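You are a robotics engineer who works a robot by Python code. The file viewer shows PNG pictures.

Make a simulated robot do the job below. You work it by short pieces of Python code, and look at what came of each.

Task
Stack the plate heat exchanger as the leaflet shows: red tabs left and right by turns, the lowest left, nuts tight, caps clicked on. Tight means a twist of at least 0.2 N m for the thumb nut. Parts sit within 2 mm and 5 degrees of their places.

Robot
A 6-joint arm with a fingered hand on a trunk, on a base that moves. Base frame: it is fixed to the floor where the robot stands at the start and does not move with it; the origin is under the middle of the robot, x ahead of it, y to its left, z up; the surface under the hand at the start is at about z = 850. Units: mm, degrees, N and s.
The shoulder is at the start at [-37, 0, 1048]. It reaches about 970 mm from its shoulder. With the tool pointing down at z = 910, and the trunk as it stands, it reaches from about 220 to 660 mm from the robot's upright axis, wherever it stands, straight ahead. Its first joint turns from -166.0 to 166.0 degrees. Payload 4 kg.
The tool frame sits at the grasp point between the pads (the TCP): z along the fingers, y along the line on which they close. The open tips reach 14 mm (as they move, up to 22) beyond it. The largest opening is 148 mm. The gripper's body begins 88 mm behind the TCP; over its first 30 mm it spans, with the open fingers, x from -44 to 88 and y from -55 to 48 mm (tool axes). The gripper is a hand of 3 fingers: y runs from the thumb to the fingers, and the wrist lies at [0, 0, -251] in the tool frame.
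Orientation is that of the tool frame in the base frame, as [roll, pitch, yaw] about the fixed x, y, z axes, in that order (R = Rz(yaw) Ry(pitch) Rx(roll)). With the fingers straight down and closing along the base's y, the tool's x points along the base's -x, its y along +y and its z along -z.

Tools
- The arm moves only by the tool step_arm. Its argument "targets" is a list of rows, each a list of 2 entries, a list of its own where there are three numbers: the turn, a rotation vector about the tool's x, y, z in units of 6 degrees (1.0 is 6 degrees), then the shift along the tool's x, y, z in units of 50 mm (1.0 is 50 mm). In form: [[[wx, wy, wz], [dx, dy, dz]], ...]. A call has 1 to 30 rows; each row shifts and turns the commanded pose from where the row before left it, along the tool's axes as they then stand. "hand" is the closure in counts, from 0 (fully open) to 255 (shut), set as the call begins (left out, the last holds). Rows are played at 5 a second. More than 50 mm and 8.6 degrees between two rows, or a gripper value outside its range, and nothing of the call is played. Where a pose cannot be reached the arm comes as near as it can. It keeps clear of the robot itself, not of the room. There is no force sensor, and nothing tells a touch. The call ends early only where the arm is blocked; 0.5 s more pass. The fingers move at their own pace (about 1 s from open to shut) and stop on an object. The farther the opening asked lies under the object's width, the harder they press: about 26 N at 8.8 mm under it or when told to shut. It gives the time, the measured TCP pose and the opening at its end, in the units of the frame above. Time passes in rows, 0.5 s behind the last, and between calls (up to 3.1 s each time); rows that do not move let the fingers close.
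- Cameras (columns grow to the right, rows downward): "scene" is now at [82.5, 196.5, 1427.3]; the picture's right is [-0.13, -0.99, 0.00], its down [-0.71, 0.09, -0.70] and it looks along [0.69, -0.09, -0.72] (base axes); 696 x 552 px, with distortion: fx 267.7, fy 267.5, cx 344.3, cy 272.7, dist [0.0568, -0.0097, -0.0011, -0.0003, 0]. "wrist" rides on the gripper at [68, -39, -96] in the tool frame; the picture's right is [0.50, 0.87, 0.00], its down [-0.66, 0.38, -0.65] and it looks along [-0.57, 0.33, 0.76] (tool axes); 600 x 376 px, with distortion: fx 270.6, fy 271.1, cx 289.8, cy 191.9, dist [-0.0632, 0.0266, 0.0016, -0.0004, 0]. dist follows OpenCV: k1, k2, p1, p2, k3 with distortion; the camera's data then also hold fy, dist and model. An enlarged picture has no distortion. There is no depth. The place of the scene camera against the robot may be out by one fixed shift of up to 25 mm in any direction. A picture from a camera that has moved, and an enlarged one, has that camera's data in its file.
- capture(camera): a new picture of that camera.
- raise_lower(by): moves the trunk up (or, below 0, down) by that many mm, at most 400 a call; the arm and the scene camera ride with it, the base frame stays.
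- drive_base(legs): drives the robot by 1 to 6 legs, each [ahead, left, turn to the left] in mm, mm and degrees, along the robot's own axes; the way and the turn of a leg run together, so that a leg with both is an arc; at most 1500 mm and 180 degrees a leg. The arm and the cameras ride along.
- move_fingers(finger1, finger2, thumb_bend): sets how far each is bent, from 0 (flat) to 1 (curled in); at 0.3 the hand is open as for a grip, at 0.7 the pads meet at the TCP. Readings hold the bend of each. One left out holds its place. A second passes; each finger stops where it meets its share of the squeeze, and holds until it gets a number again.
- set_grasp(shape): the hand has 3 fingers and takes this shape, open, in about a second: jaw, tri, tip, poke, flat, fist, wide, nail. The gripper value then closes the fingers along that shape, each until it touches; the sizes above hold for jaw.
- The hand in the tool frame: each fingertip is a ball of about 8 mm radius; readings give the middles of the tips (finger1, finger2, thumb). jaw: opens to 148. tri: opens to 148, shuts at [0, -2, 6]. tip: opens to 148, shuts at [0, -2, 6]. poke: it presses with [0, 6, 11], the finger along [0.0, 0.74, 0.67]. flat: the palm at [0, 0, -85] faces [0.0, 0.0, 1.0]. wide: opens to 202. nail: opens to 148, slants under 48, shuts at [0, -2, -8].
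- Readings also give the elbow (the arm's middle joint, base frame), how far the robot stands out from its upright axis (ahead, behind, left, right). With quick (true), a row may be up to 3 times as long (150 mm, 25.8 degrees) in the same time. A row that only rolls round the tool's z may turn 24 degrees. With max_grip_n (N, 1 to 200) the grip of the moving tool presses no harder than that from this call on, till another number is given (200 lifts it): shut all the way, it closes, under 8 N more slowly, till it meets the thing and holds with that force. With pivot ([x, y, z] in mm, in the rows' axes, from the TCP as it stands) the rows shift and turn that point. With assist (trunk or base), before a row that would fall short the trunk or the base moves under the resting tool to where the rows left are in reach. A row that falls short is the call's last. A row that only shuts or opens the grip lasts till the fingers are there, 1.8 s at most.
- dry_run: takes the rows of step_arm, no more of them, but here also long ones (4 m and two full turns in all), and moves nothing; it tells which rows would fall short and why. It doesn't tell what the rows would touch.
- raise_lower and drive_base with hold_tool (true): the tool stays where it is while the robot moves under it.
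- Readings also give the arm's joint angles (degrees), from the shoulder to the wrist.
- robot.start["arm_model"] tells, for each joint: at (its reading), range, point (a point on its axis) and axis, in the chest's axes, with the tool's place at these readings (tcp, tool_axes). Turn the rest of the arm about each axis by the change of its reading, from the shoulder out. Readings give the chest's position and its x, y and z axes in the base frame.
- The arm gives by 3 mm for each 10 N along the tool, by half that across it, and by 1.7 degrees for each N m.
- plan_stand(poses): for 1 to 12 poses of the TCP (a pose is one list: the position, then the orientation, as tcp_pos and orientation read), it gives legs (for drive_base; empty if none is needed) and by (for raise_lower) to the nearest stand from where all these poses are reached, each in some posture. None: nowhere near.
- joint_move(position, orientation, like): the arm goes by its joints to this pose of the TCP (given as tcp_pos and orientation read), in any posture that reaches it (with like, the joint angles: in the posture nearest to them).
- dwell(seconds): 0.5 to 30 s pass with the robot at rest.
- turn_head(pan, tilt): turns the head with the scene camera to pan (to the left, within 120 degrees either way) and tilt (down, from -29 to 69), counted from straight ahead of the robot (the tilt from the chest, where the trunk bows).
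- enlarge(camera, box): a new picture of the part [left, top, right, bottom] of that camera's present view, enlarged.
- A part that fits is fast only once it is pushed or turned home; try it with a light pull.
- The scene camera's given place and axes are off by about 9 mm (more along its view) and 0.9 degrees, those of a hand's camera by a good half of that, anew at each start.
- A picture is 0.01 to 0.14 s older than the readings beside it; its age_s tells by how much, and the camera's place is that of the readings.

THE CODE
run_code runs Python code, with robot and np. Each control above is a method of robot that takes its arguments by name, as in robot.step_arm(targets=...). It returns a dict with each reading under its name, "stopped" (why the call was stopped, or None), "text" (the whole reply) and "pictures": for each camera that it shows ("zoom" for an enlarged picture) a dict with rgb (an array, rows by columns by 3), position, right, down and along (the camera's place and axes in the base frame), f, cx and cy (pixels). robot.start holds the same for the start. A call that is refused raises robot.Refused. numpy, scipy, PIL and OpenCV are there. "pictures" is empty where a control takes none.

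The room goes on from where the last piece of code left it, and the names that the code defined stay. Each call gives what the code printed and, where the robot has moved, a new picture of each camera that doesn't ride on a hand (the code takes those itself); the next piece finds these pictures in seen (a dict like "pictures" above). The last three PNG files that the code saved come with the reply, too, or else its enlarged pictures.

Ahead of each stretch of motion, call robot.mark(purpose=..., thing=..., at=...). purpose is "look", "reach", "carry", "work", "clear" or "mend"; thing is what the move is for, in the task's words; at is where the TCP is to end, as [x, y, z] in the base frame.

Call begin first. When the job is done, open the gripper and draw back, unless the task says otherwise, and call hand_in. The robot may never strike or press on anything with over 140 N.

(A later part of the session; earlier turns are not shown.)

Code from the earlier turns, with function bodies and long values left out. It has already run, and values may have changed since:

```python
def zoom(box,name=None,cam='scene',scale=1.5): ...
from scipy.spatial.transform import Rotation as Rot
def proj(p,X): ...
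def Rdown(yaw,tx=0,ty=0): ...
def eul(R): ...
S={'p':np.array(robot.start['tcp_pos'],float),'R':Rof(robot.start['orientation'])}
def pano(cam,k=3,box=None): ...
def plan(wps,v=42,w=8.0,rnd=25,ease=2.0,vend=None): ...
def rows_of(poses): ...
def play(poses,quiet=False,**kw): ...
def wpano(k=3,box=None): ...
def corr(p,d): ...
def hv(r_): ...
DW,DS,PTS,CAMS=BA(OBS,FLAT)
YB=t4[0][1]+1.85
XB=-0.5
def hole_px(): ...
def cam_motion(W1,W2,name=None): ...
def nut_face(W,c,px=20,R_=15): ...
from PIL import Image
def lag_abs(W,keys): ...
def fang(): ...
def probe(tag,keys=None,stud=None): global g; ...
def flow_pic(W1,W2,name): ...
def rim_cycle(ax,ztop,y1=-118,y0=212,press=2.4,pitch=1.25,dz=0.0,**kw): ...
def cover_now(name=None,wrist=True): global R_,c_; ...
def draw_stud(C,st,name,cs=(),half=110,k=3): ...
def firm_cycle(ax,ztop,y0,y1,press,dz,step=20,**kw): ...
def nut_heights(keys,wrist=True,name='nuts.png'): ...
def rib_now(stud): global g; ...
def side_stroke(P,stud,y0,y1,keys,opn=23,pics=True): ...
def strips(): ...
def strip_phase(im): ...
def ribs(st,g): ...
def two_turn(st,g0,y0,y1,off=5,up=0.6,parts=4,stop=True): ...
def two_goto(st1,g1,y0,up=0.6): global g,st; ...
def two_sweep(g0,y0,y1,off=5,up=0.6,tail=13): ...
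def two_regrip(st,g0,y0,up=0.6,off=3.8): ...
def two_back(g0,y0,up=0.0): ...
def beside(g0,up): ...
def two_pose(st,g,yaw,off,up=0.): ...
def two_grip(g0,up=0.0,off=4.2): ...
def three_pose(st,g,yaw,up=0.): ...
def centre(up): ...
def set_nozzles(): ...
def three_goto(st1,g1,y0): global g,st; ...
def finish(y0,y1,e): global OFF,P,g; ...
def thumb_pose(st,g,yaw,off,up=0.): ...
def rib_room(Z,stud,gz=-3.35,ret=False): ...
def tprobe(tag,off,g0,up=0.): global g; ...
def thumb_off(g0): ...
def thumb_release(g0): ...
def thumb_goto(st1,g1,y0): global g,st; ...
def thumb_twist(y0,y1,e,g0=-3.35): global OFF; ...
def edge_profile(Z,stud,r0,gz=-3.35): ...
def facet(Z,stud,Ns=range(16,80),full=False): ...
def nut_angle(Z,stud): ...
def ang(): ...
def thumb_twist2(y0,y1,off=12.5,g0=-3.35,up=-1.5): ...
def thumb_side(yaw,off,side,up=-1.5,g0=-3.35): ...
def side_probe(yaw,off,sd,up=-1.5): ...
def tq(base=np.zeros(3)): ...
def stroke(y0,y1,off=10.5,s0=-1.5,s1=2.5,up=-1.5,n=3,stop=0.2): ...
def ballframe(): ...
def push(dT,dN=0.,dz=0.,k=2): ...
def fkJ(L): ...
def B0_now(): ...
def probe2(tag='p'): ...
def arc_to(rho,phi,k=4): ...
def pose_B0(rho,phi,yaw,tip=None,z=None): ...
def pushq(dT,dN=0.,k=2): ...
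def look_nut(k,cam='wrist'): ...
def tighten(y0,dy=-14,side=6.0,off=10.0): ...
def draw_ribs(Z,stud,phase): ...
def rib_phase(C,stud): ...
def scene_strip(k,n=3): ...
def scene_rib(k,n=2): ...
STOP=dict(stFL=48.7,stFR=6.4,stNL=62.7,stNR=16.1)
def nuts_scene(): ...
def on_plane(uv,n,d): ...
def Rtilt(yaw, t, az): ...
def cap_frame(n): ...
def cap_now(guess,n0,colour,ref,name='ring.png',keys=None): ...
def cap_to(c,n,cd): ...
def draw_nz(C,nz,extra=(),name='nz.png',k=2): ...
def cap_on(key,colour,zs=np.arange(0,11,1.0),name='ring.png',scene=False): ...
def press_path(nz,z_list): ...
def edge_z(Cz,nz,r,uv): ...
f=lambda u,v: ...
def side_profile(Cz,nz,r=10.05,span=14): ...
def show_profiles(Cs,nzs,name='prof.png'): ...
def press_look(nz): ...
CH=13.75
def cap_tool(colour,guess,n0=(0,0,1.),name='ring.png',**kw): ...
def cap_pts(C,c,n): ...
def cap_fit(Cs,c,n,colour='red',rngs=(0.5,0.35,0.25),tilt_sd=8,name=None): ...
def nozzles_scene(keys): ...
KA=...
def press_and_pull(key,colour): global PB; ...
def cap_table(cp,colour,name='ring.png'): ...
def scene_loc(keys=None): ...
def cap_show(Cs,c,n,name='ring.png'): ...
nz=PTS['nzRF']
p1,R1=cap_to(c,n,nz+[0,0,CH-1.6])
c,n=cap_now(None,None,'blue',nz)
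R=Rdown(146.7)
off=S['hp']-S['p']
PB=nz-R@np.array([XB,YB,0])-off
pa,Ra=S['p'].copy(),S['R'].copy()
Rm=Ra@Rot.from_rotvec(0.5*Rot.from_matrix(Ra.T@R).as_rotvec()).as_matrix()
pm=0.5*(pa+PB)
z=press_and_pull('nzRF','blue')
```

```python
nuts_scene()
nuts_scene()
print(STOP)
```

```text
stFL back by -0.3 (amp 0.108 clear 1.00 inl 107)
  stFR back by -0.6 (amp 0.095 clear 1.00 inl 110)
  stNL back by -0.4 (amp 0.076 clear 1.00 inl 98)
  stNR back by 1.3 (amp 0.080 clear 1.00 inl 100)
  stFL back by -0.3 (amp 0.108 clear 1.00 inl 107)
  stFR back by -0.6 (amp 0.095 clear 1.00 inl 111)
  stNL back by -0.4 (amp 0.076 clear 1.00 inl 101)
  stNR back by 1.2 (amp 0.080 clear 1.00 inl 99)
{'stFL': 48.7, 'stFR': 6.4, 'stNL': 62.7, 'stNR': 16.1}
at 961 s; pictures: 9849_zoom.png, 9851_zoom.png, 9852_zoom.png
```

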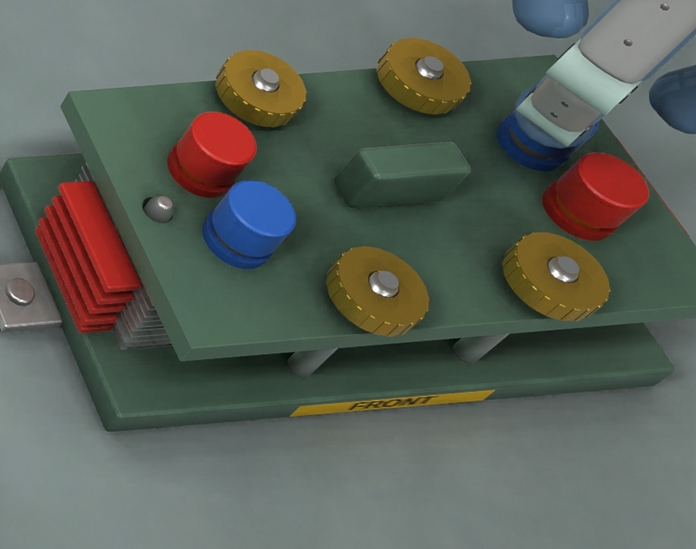

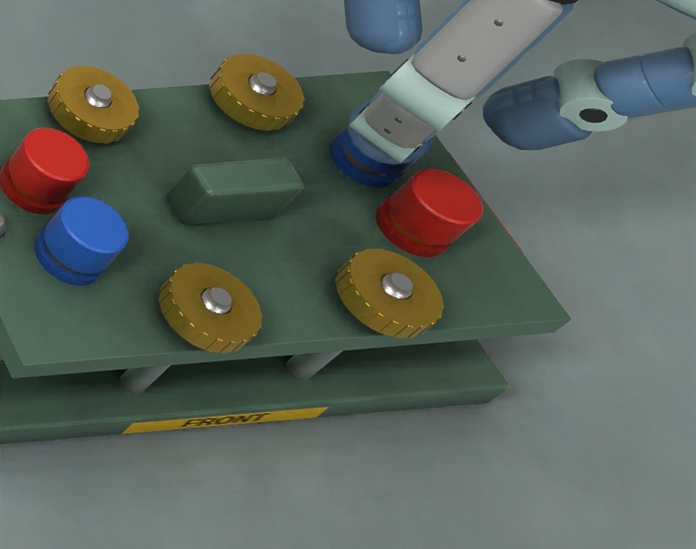

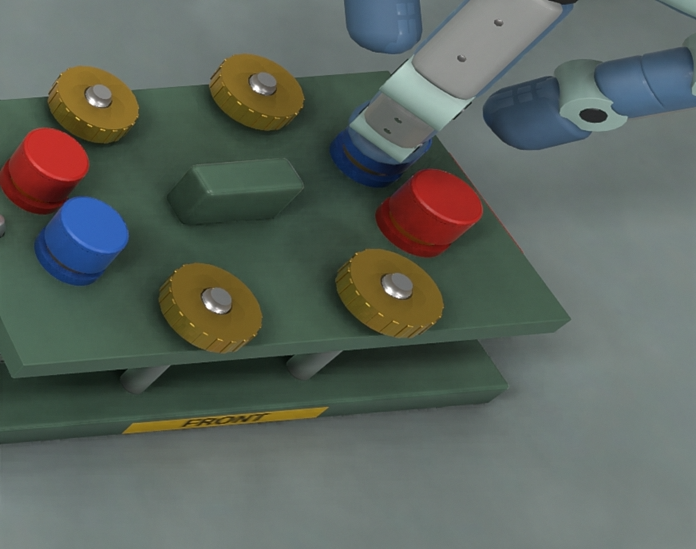

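```python
for k in STOP:
    try: look_nut(k)
    except Exception as e: print(k,e)
W=wpano(3); Image.fromarray(W['rgb']).save('w.png')
```

```text
stFL [425. 171.] {'rib': 7.09, 'top': 3.59, 'ang': nan, 'n': 0.0, 'amp': 0.0, 'dev': nan, 'ph': nan}
stFR [331. 172.] {'rib': 10.29, 'top': 5.53, 'ang': 5.53, 'n': 118.0, 'amp': 0.02, 'dev': 0.13, 'ph': 5.4}
stNL [476.  38.] {'rib': 9.27, 'top': 8.43, 'ang': 63.27, 'n': 560.0, 'amp': 0.02, 'dev': 0.18, 'ph': 6.84}
stNR [345.  40.] {'rib': 17.94, 'top': 17.03, 'ang': 17.94, 'n': 459.0, 'amp': 0.03, 'dev': -0.16, 'ph': 6.84}
at 961 s; pictures: w.png
```

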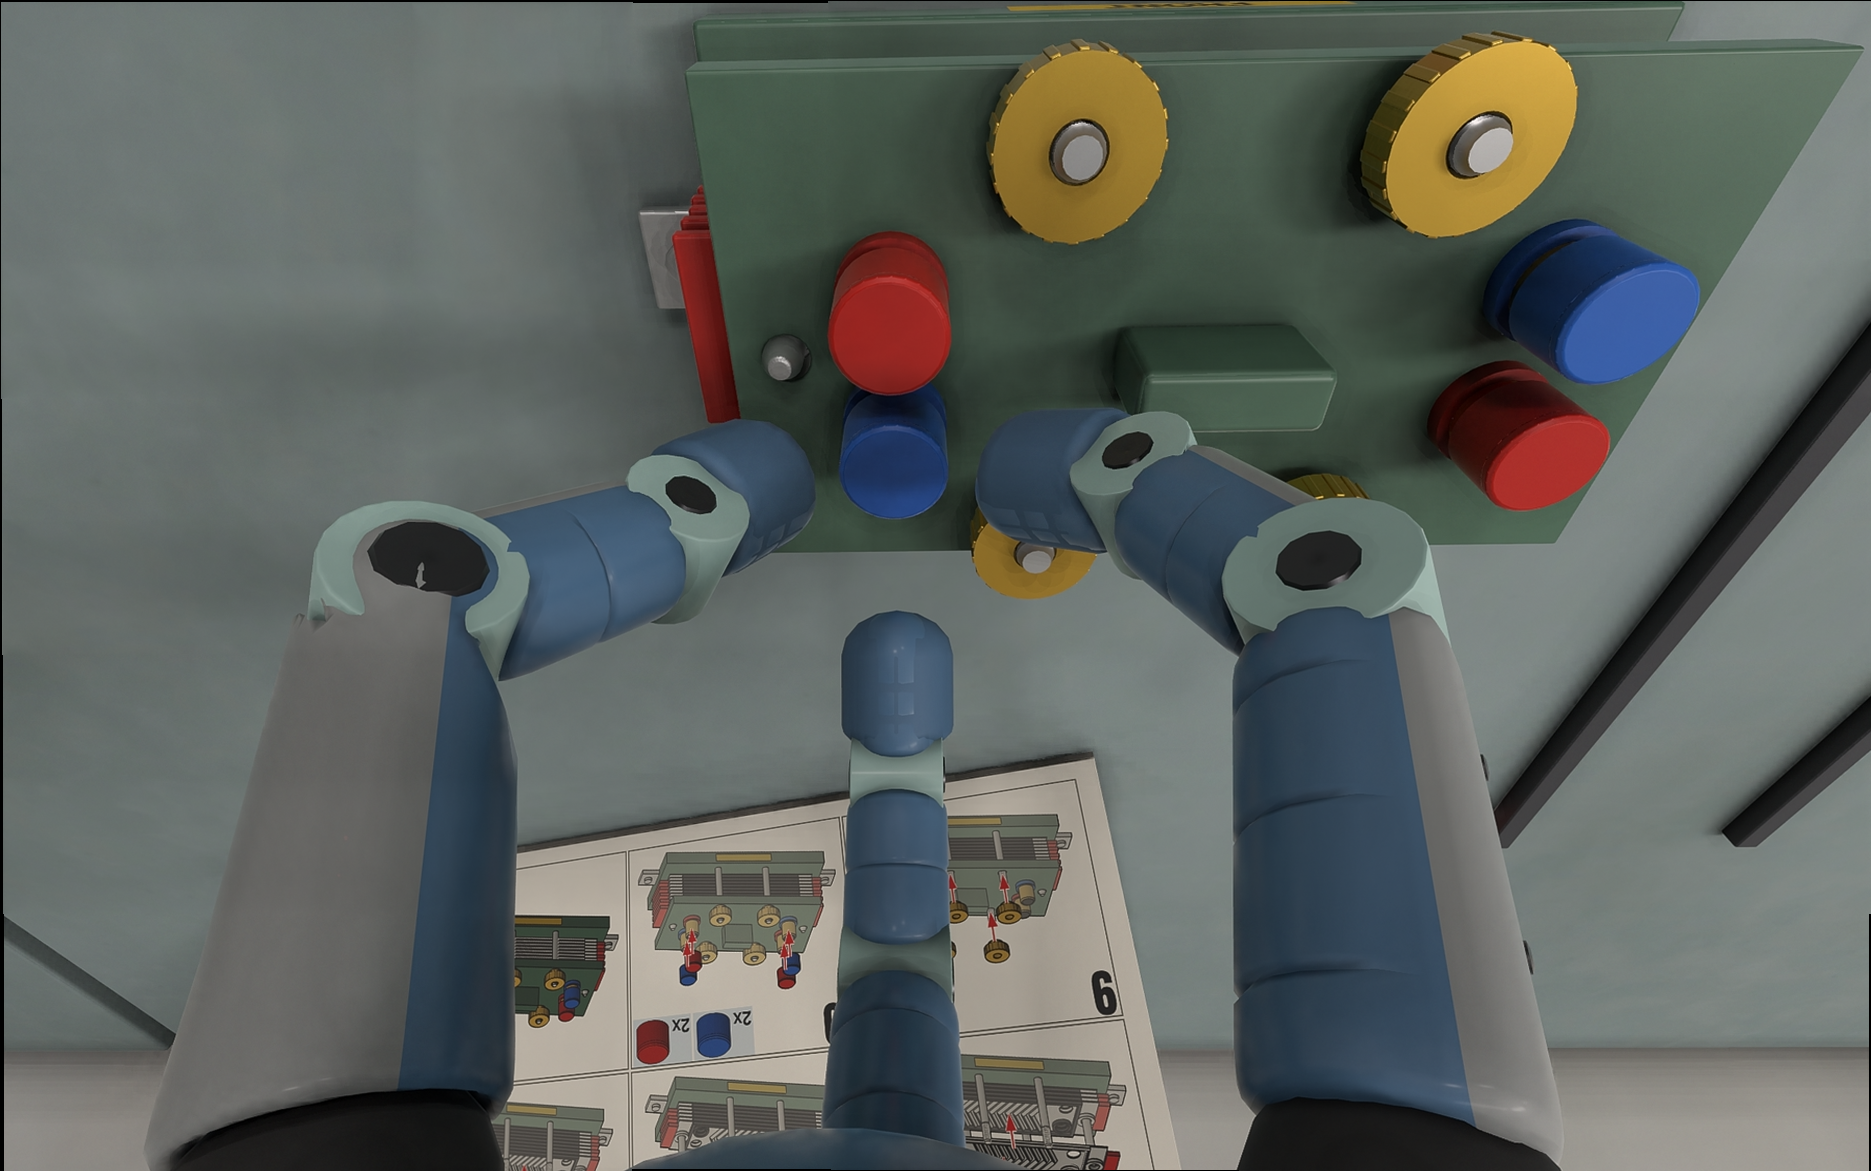

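```python
p0=S['p'].copy(); R=S['R']; pe=np.array([385,-5,1075.])
wps=[(p0+[0,0,35],R,35),(pe,R)]
P=plan(wps,42,8.0,ease=1.5); t=robot.dry_run(targets=rows_of(P))['text']; print(len(P),t)
if t.startswith('every row'):
    robot.mark(purpose='clear',thing='plate heat exchanger',at=[float(v) for v in pe])
    play(P,hand=0,max_grip_n=200)
    nuts_scene()
    cs=corr(robot.capture(camera='scene')['pictures']['scene'],DS); u=proj(cs,np.array([407,117,900.]))
    Sp=pano('scene',6,[int(u[0]-85),int(u[1]-60),int(u[0]+85),int(u[1]+55)]); Image.fromarray(Sp['rgb']).save('s.png')
    W=wpano(3); Image.fromarray(W['rgb']).save('w.png')
```

```text
5 every row is in reach
fingertips at the last pose, as now bent (base frame): [[374.0, 18.0, 1070.0], [408.0, -5.0, 1070.0], [372.0, -23.0, 1070.0]]
time_s: 962.6 | tcp_pos: [385.7, -3.9, 1075.8] | orientation: [179.7, 0.0, 146.3] | gripper_width: 145.8 | bend: [0.3, 0.3, 0.31] | fingertips: [[70.2, 40.7, 6.3], [-70.6, 41.3, 5.8], [0.4, -82.0, 4.8]] | joint angles: [52.1, 5.8, 0.0, 96.6, 8.8, 71.5, -111.1] | robot x, y, heading: [110.1, 329.8, -0.3] | stopped: None
   err [0.7 1.1 0.8] [-0.3 -0.   0.4]
  stFL back by -0.2 (amp 0.109 clear 1.00 inl 108)
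  stFR back by -0.5 (amp 0.099 clear 1.00 inl 104)
  stNL back by -1.2 (amp 0.078 clear 1.00 inl 103)
  stNR back by 1.3 (amp 0.081 clear 1.00 inl 105)
at 963 s; pictures: scene, s.png, w.png
```

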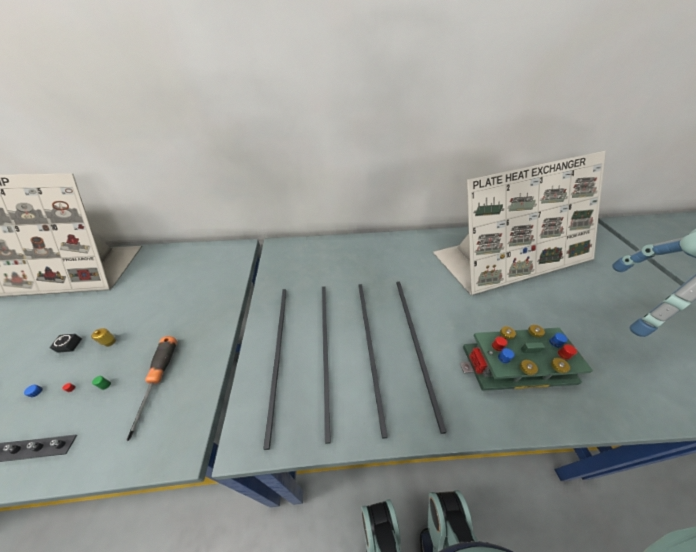

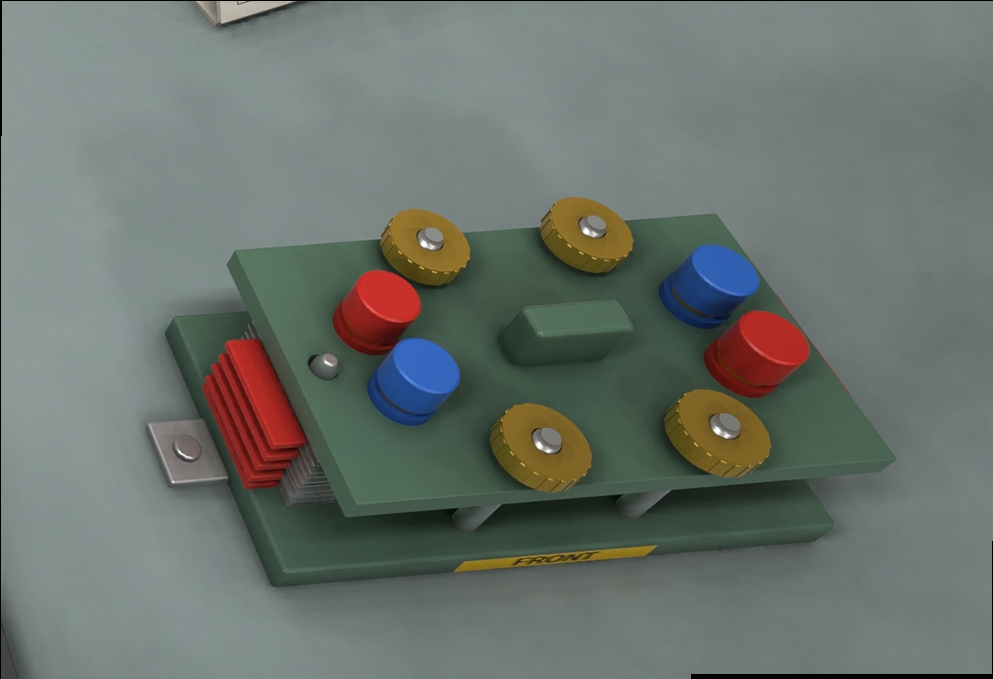

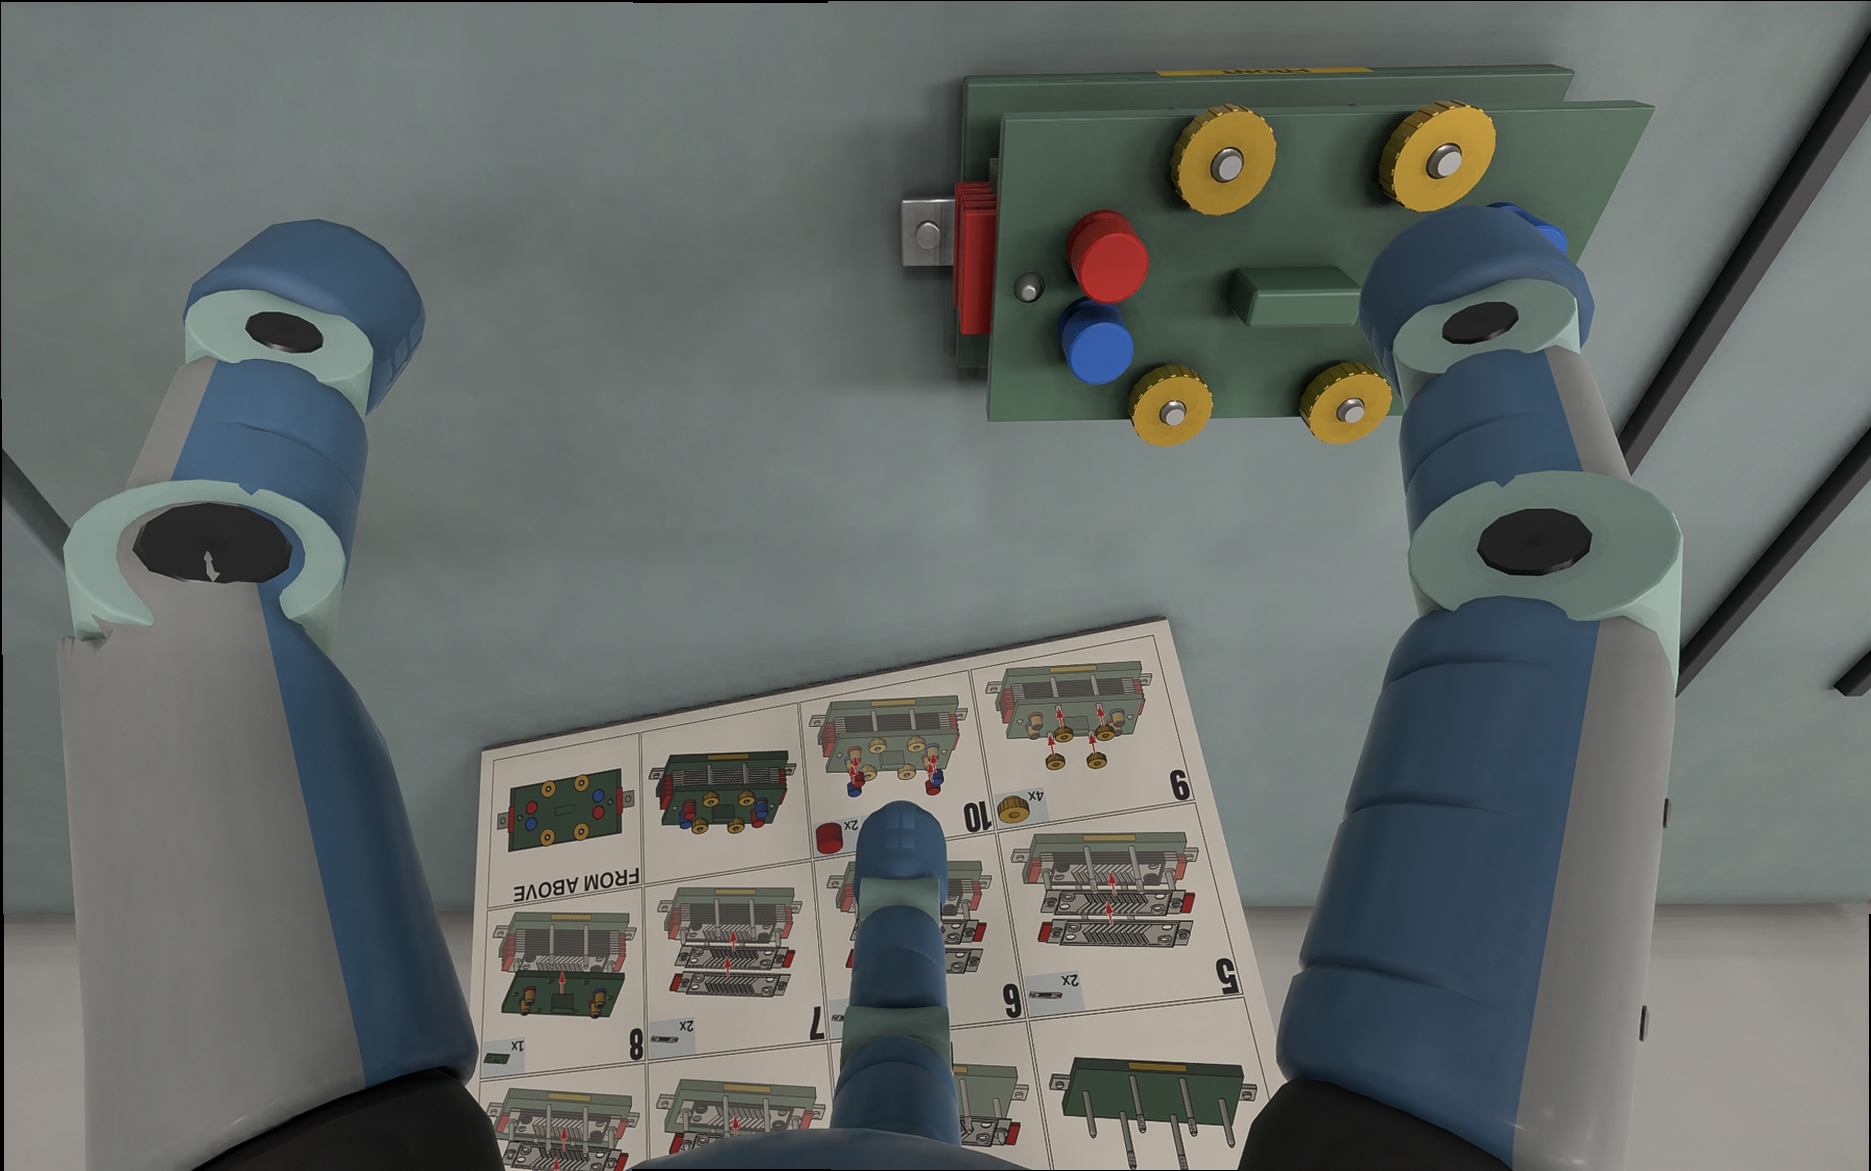

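```python
CS=scene_loc()
for k,col in(('nzLF','red'),('nzLN','blue'),('nzRF','blue'),('nzRN','red')):
    nz=PTS[k]; best=None
    for z in (1.5,2.2,3.3):
        a=cap_fit([CS],nz+[0,0,z],np.array([0,0,1.]),col,rngs=(0.6,0.4,0.3),tilt_sd=0.5)
        if best is None or a[2]['n'][0]>best[2]['n'][0]: best=a
    c=best[0]; r=c-CS['position']; kk=((nz-CS['position'])[:2]@r[:2])/(r[:2]@r[:2]); q=CS['position']+kk*r-nz
    print(k,col,'height if centred %.2f, sideways %.2f'%(q[2],np.linalg.norm(q[:2])),'tilt',np.degrees(best[1][:2]).round(1),best[2]['n'])
Zl=zoom([155,238,275,300],cam='wrist'); Image.fromarray(Zl['rgb'][::-1,::-1]).resize((1500,int(1500*Zl['rgb'].shape[0]/Zl['rgb'].shape[1])),Image.BICUBIC).save('l.png')
Zu=zoom([280,10,400,130],cam='wrist'); Image.fromarray(Zu['rgb'][::-1,::-1]).save('u.png')
```

```text
loc [ 1.    0.2   0.54  0.01 -0.01  0.05] {'stFL': 0.2, 'stFR': 0.1, 'stNL': 0.2, 'stNR': 0.1, 'pinL': 0.4, 'pinR': 9.7}
nzLF red height if centred 2.10, sideways 0.17 tilt [-0.3  0.3] [99]
nzLN blue height if centred 1.88, sideways 0.25 tilt [-0.1  0.6] [101]
nzRF blue height if centred 1.94, sideways 0.16 tilt [-0. -0.] [89]
nzRN red height if centred 1.81, sideways 0.20 tilt [0.  0.1] [102]
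at 963 s; pictures: l.png, u.png
```

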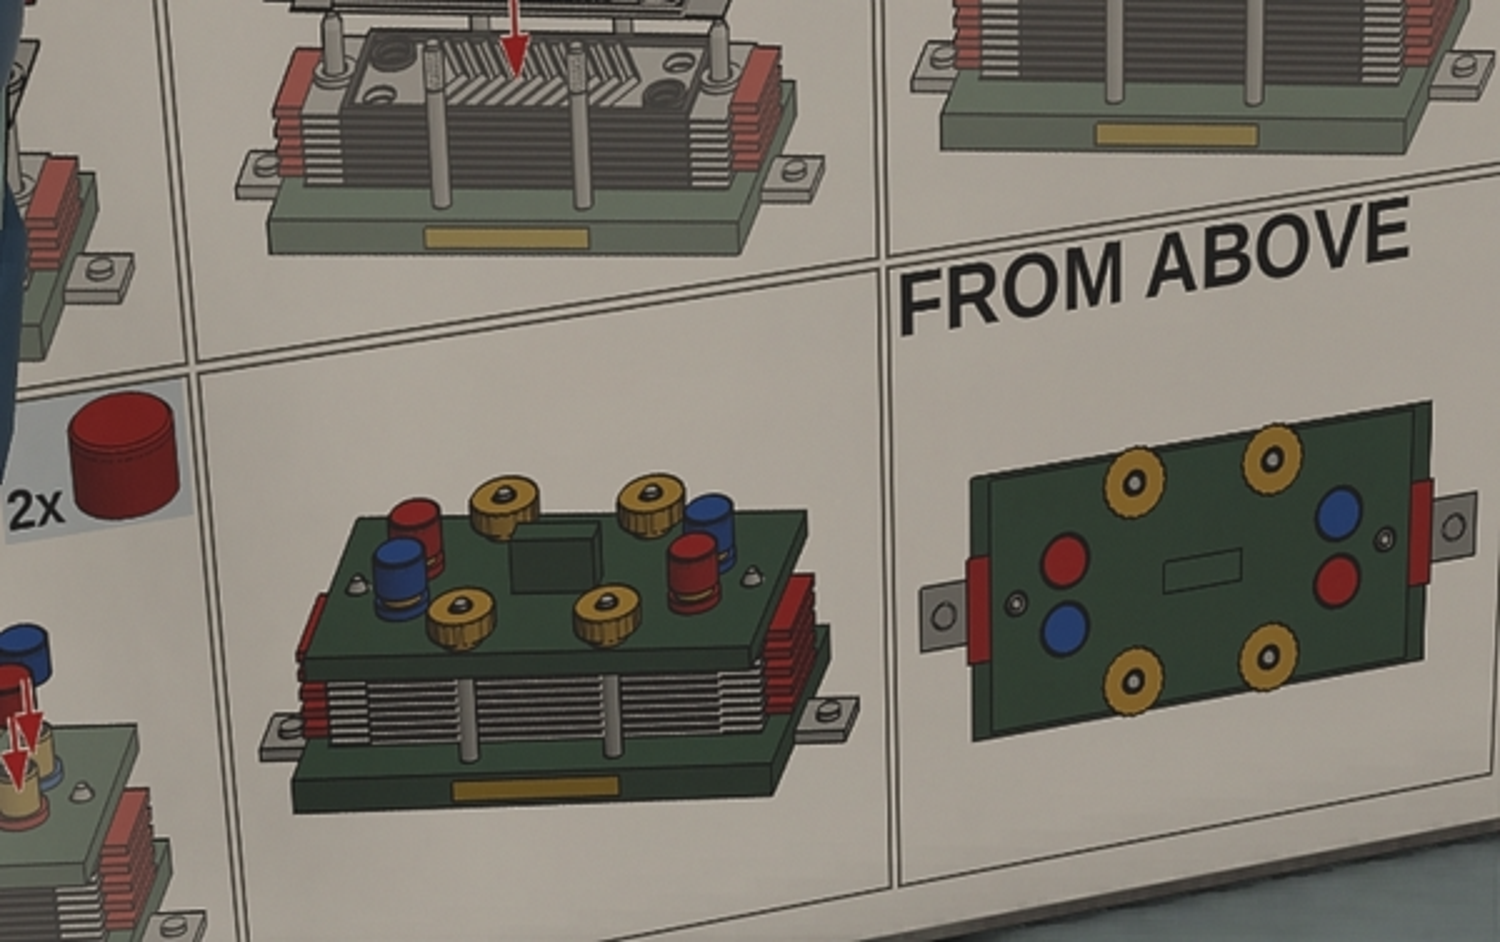

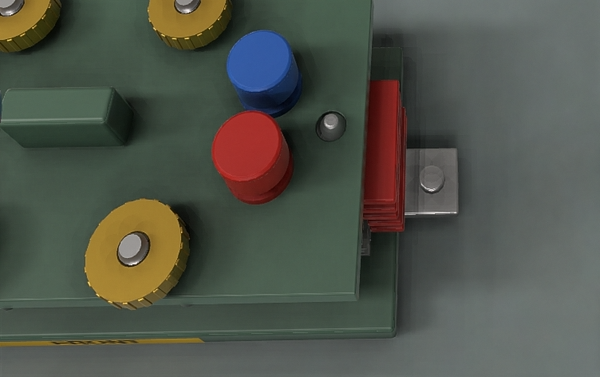

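Request:
hand_in()

```text
Handed in.
```

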